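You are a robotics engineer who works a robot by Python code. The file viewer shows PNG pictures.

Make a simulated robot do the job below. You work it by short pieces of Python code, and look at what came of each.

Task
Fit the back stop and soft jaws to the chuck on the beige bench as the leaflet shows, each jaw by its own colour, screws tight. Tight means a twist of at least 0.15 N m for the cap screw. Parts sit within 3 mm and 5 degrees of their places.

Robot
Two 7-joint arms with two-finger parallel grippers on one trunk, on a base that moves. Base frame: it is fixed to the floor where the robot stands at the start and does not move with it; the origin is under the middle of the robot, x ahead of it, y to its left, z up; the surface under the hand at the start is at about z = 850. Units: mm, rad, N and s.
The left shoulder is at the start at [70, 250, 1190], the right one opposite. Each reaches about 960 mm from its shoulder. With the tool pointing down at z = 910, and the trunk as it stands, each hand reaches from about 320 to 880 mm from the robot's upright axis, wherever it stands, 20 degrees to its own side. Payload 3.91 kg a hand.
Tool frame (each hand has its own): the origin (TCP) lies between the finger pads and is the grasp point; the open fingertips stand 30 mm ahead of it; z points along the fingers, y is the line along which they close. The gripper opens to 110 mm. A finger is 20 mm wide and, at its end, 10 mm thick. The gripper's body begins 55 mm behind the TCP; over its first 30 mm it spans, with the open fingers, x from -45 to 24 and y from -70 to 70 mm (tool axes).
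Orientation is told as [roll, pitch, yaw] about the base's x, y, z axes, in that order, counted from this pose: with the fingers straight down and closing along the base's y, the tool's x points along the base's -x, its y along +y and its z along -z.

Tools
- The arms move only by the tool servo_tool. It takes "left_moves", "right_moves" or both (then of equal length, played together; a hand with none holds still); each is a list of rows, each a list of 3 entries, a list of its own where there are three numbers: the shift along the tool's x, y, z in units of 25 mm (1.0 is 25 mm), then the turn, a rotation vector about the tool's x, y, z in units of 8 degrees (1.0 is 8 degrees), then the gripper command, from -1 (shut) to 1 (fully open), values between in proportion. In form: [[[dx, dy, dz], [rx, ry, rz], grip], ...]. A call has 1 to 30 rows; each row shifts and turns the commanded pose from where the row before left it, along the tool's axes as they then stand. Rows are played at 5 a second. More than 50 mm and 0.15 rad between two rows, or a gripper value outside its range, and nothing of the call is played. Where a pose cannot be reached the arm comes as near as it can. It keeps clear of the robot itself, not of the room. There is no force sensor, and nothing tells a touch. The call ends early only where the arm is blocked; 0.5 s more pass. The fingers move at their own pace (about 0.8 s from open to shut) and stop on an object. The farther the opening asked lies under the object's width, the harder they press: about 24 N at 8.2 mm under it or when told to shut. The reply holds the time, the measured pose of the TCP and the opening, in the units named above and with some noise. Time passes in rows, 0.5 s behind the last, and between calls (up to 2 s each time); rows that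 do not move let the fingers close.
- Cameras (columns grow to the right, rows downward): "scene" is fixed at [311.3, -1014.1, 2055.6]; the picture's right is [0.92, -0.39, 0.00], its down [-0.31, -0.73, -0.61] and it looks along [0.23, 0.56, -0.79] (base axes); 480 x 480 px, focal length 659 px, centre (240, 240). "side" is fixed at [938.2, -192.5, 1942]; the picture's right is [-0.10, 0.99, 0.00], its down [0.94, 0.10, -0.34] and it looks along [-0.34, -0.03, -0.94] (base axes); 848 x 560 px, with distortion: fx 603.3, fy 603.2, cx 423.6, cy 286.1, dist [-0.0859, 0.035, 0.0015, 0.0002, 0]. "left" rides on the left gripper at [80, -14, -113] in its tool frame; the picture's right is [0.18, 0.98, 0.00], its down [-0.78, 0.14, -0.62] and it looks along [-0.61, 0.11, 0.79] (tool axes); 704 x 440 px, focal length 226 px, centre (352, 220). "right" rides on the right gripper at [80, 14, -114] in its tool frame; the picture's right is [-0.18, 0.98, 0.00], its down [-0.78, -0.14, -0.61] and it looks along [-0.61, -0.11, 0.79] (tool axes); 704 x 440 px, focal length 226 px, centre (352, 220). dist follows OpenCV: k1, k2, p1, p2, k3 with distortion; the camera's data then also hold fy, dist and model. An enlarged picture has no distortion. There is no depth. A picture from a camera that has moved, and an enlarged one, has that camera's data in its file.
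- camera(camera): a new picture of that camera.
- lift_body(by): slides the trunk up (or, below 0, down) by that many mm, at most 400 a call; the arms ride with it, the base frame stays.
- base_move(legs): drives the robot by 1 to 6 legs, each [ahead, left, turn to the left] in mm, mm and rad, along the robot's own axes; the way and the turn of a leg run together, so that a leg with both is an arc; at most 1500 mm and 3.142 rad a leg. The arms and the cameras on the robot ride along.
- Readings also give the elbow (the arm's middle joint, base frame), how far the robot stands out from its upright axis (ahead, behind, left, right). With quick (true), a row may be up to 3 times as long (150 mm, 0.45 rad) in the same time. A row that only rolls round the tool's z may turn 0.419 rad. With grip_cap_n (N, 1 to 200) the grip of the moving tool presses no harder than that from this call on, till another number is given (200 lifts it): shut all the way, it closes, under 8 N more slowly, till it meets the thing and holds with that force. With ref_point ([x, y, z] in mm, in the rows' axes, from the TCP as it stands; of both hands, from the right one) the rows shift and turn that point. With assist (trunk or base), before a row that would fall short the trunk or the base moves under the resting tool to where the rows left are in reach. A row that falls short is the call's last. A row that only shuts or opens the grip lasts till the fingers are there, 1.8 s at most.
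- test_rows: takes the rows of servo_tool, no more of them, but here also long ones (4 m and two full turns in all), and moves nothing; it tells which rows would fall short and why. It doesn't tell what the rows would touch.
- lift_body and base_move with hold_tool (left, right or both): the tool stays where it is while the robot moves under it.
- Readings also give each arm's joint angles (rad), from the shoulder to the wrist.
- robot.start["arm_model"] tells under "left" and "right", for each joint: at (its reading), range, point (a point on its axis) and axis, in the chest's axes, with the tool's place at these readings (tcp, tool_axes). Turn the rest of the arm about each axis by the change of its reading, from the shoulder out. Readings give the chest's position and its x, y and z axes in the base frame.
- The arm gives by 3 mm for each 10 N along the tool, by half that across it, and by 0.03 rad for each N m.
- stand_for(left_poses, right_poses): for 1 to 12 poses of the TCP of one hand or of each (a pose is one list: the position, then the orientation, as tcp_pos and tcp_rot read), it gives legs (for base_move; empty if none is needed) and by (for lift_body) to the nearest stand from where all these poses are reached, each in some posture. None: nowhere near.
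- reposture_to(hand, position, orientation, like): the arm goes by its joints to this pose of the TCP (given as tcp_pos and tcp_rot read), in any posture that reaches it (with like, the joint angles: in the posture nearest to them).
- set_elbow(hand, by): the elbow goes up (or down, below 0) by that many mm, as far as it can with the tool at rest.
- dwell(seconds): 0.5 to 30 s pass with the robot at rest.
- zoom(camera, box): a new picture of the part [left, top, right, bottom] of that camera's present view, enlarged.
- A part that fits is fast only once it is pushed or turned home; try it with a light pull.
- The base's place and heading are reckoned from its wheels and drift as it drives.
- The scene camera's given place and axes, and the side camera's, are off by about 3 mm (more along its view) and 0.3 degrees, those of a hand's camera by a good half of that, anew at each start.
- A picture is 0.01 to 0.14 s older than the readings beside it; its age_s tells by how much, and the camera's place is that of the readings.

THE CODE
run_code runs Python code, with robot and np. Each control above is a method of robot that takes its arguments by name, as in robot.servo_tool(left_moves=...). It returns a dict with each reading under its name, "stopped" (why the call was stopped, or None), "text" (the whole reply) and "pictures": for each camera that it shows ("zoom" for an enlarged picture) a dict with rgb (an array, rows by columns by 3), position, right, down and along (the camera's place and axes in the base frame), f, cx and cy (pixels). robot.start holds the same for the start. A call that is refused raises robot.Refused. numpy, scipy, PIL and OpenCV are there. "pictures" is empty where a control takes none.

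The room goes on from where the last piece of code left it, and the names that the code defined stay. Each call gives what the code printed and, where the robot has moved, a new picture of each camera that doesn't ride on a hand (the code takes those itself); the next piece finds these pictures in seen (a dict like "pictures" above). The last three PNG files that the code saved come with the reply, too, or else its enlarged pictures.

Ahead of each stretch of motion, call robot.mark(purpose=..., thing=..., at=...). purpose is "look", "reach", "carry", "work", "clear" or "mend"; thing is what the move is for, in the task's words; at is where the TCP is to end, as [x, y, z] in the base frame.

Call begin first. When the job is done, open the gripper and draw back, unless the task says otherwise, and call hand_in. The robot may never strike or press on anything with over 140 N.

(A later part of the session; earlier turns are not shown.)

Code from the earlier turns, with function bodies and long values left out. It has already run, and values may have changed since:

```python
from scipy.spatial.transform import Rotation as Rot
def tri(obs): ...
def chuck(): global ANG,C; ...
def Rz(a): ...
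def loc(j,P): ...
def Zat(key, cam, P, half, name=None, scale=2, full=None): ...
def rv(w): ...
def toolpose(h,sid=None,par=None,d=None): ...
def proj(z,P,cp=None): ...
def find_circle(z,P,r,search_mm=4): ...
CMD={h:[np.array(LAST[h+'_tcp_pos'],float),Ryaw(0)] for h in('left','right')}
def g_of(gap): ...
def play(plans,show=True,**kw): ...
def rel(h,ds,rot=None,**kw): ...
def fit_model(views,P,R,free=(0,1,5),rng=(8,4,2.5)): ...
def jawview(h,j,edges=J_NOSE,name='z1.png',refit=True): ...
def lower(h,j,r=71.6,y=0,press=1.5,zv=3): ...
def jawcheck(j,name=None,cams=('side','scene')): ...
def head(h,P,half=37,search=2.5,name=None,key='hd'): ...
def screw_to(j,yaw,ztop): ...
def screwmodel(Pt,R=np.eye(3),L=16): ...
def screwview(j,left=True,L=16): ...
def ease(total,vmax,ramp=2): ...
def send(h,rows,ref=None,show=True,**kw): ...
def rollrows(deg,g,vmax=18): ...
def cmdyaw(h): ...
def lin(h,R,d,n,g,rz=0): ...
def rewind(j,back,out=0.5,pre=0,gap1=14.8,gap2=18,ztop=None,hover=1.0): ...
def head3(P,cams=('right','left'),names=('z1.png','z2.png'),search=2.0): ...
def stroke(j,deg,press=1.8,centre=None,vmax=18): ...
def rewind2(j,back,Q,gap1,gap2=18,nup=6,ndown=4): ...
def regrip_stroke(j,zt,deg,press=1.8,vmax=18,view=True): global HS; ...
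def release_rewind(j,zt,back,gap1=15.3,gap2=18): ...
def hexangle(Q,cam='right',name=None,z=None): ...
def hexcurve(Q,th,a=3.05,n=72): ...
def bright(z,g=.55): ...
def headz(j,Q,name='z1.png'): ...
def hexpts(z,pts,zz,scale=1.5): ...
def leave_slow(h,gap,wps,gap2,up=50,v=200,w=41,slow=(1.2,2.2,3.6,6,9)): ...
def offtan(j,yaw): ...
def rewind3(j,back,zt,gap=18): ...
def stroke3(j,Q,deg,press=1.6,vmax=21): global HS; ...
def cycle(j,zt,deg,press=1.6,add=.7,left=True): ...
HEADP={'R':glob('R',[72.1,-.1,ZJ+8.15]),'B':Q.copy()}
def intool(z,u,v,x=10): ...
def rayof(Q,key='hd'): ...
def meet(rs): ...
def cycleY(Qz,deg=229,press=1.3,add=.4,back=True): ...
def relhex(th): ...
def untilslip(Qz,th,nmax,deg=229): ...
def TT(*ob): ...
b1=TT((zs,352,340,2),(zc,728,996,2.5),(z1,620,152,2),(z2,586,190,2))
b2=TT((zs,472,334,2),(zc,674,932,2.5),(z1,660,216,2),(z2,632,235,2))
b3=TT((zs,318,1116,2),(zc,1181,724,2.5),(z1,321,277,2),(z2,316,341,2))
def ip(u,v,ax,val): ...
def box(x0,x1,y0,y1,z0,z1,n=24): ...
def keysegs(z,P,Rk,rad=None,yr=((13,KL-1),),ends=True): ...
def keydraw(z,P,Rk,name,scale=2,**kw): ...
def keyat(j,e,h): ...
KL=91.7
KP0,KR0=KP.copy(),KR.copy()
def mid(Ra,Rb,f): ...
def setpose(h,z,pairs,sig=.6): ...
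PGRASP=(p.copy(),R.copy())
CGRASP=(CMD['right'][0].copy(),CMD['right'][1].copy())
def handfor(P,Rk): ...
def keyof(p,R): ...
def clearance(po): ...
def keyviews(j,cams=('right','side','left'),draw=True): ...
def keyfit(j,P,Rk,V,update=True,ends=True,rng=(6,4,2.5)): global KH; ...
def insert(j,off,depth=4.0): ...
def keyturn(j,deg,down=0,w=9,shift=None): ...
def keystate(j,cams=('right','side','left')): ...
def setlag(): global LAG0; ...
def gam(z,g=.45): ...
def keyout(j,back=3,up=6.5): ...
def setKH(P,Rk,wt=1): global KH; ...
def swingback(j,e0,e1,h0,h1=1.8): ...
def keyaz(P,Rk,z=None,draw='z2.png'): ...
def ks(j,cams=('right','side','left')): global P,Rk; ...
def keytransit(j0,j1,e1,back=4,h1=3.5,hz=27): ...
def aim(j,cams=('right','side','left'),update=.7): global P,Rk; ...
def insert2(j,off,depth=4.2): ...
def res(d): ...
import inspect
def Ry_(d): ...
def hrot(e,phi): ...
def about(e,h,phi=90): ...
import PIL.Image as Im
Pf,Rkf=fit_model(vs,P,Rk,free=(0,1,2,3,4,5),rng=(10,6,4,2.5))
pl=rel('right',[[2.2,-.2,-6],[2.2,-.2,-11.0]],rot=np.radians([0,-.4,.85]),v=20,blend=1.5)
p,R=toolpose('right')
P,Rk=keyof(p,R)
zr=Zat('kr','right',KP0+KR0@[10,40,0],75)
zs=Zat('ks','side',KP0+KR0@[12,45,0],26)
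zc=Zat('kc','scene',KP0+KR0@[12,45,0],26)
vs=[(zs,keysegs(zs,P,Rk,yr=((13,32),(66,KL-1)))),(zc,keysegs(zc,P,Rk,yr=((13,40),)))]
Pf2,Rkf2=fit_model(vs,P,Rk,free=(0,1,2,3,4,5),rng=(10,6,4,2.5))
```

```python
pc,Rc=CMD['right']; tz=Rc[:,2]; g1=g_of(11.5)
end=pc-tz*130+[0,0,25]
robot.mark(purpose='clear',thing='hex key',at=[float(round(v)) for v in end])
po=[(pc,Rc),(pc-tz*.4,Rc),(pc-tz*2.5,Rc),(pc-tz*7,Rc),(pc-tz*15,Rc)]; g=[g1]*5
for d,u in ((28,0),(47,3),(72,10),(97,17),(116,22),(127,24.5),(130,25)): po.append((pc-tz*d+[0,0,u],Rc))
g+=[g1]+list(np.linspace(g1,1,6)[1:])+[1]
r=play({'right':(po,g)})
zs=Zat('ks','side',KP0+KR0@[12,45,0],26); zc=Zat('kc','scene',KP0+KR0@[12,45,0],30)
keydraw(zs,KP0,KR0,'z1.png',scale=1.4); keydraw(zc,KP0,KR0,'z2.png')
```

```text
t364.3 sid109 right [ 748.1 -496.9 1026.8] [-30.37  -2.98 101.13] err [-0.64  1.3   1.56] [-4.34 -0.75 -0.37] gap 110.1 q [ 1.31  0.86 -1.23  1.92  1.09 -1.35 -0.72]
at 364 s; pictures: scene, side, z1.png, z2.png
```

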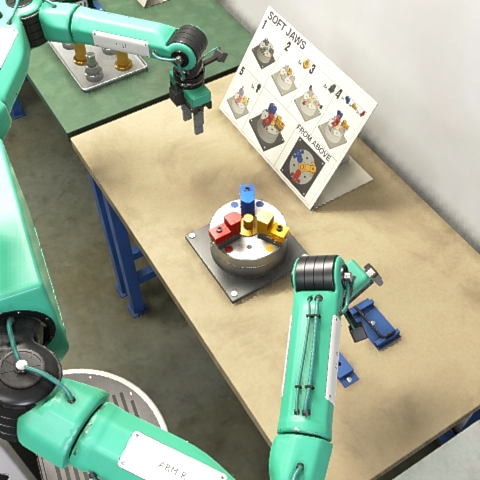

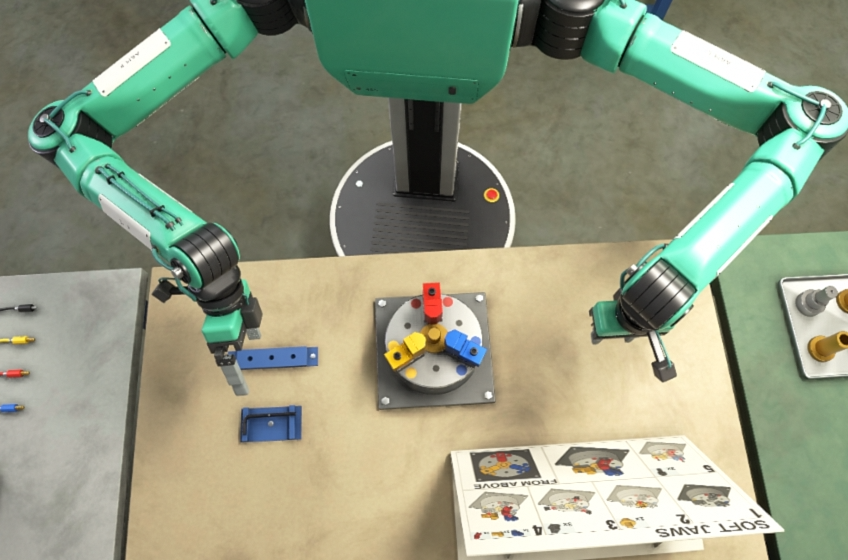

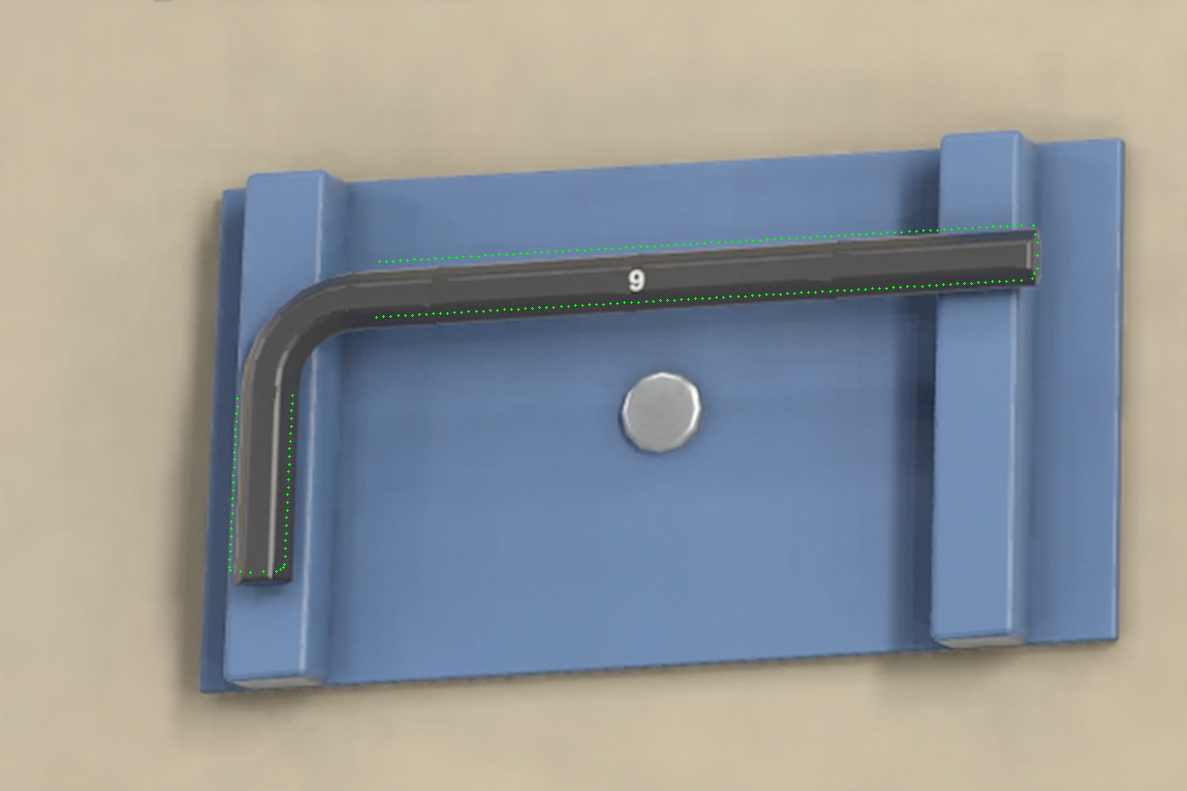

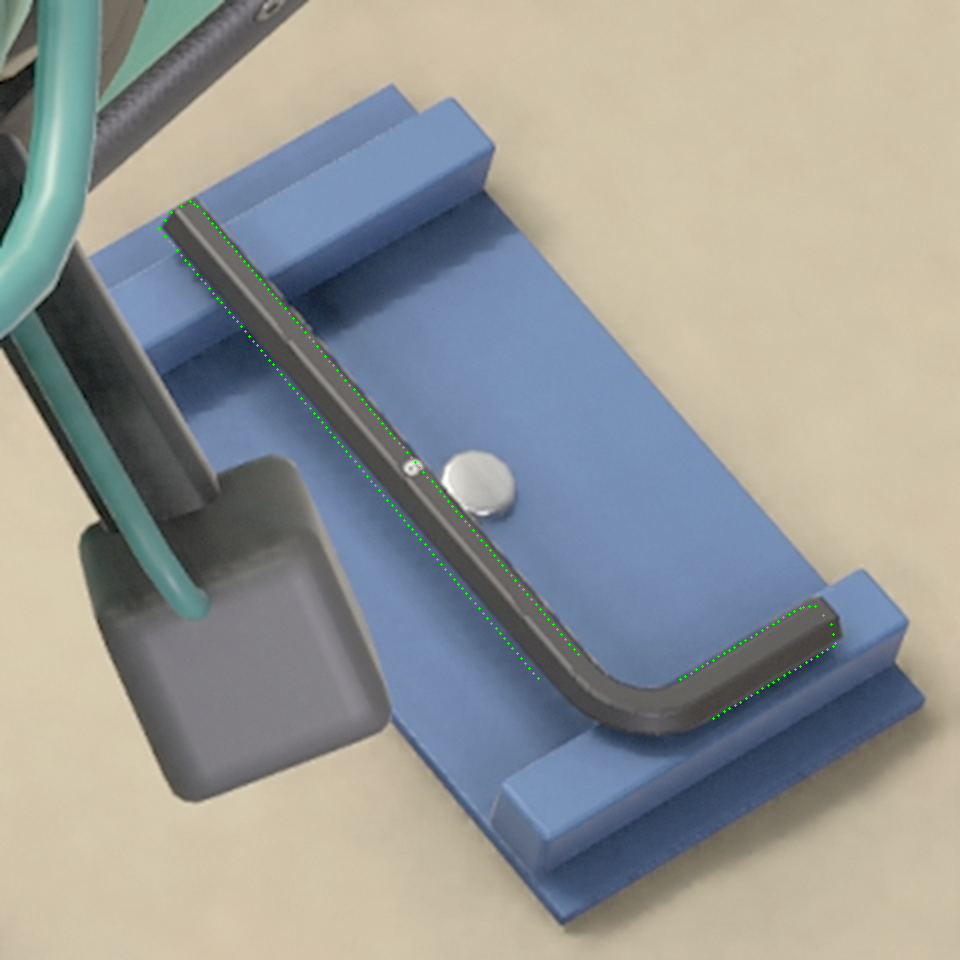

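```python
def zz(c,b,size):
    im=robot.zoom(camera=c,box=b)['pictures']['zoom']['rgb']; return Im.fromarray(im).resize(size,Im.LANCZOS)
a=zz('scene',[200,172,296,268],(900,900)); a.save('z1.png')
b=zz('scene',[215,5,385,215],(1020,1260)); b.save('z2.png')
c1=zz('side',[370,275,500,405],(800,800)); c2=zz('side',[455,430,645,520],(1000,474)).rotate(180)
o=Im.new('RGB',(1800,800),'white'); o.paste(c1,(0,0)); o.paste(c2,(800,150)); o.save('z3.png')
for j in 'RBY':
    z=Zat('hx','side',HEADP[j],7); hexangle(HEADP[j],'side',z=z); ob=[]
    Q=HEADP[j]+(Rz(ANG[j])@[.7,.2,0] if j=='Y' else 0)
    for cam in ('side','scene'):
        z=Zat('f'+cam,cam,Q,7); cc,fr,dr,_=find_circle(z,Q,6.4,1.2); ob.append((z,*cc))
    print(j,'head',loc(j,tri(ob)))
```

```text
hex 51.2 argmax 50 contrast 10.2 rel. to hand 10.1
R head [72.07  0.02 45.57]
hex 49.2 argmax 48 contrast 8.6 rel. to hand 8.1
B head [72.4  -0.11 45.51]
hex 6.5 argmax 3 contrast 7.7 rel. to hand 25.4
Y head [73.44 -0.19 45.37]
at 364 s; pictures: z1.png, z2.png, z3.png
```

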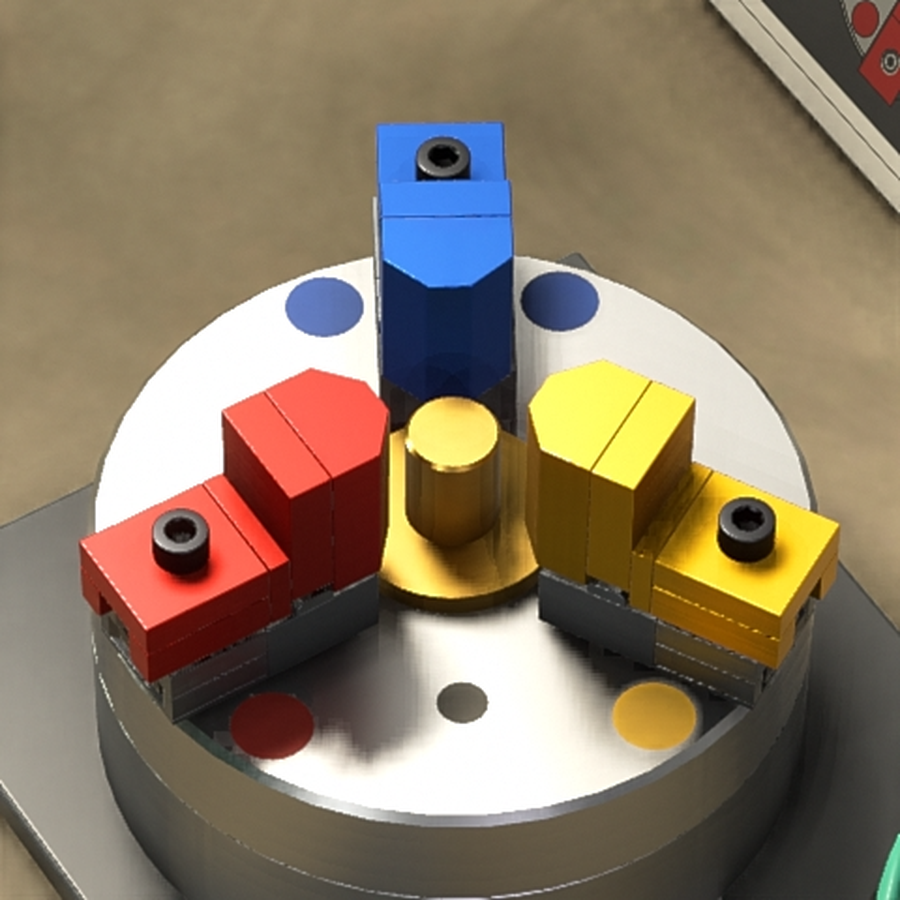

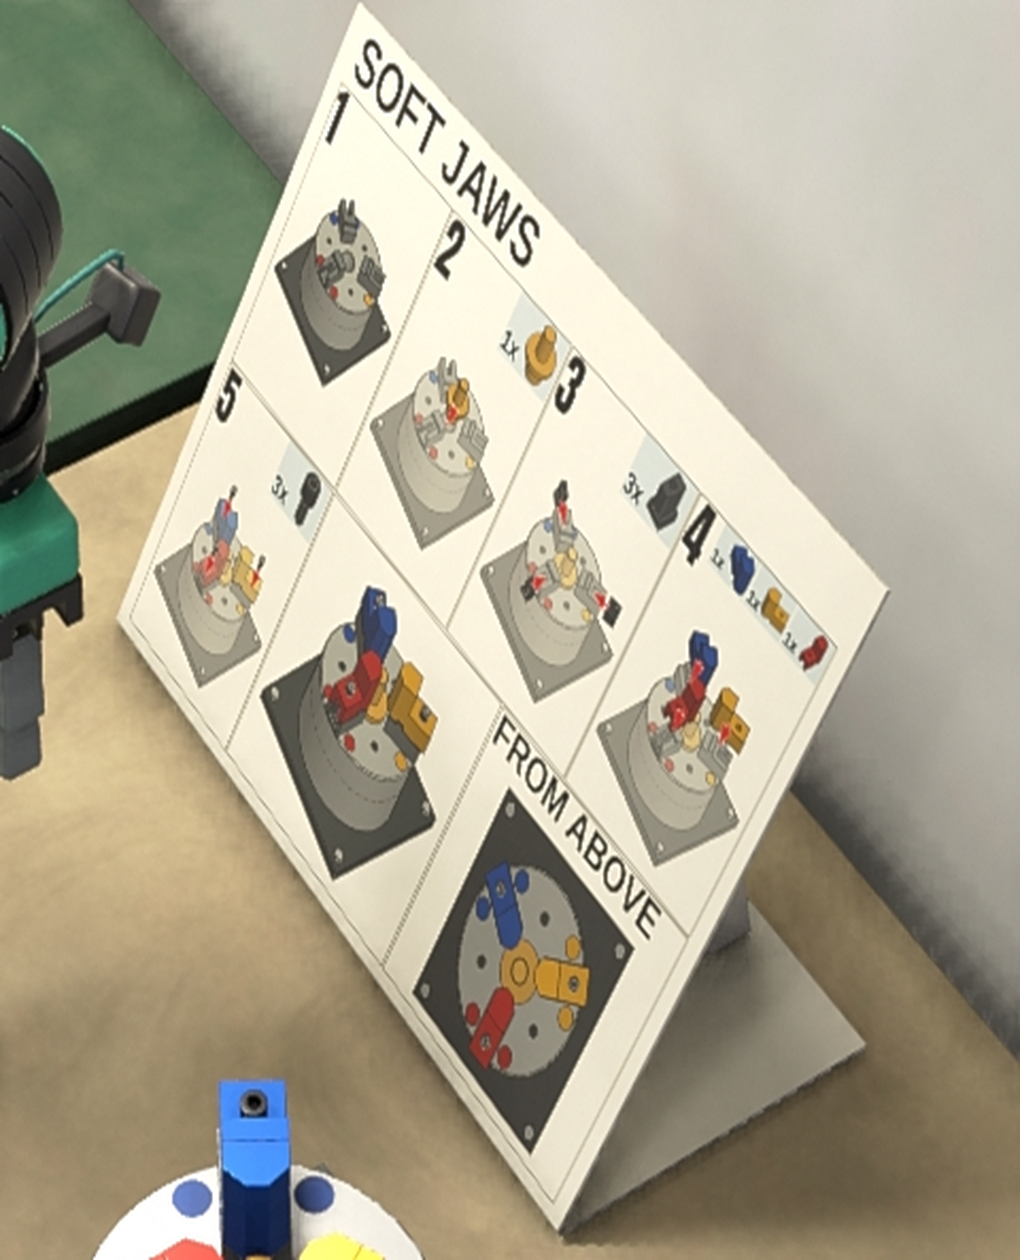

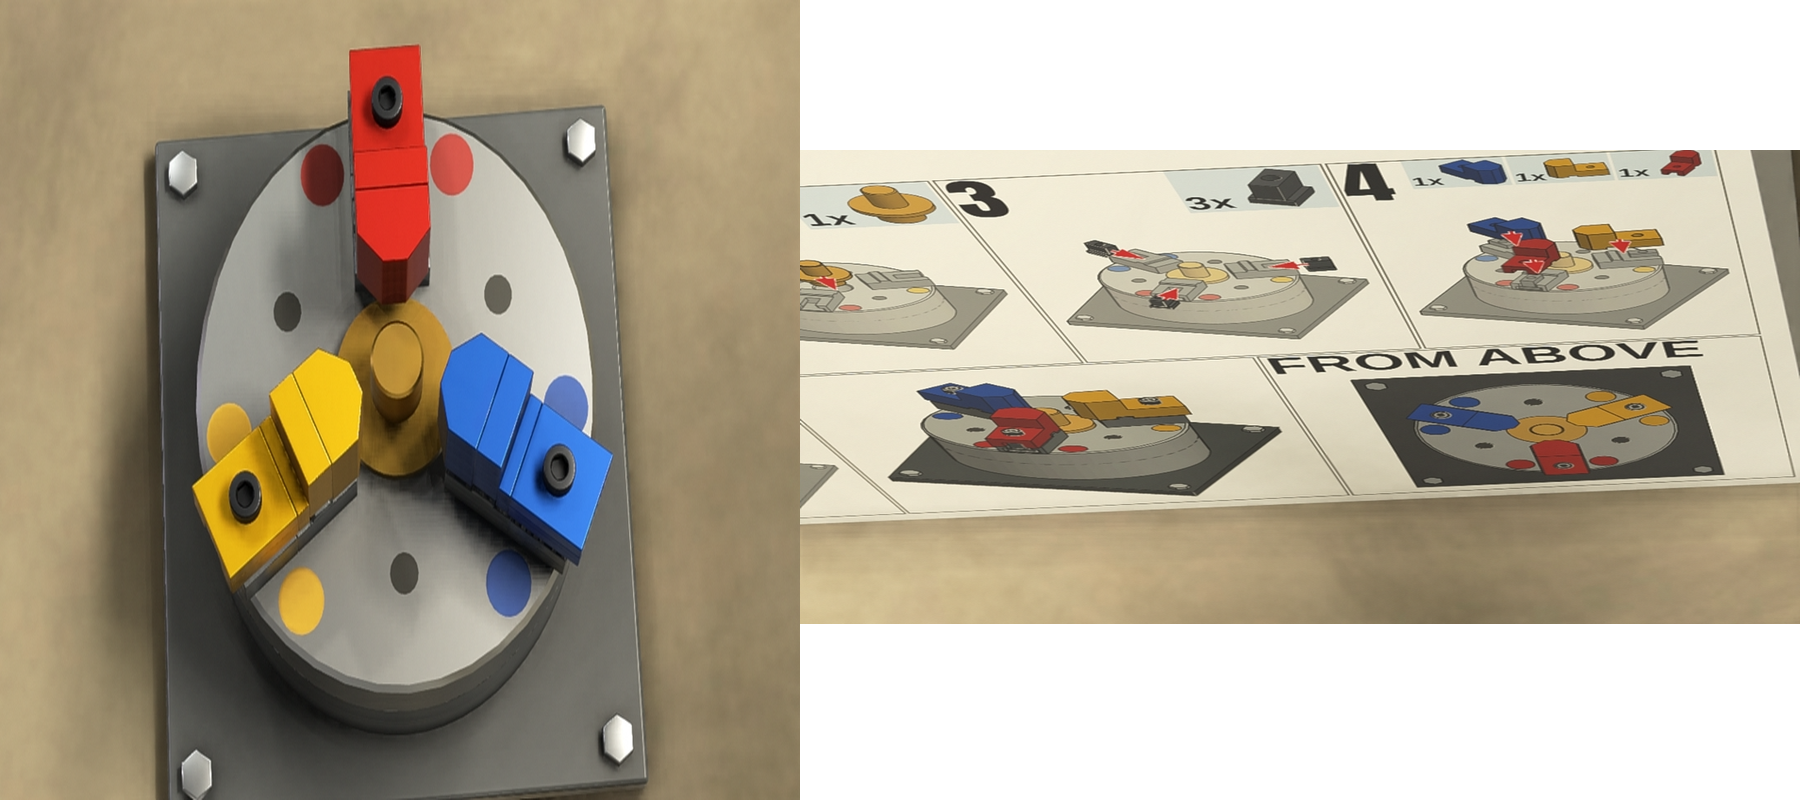

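Request:
hand_in()

```text
Handed in.
```

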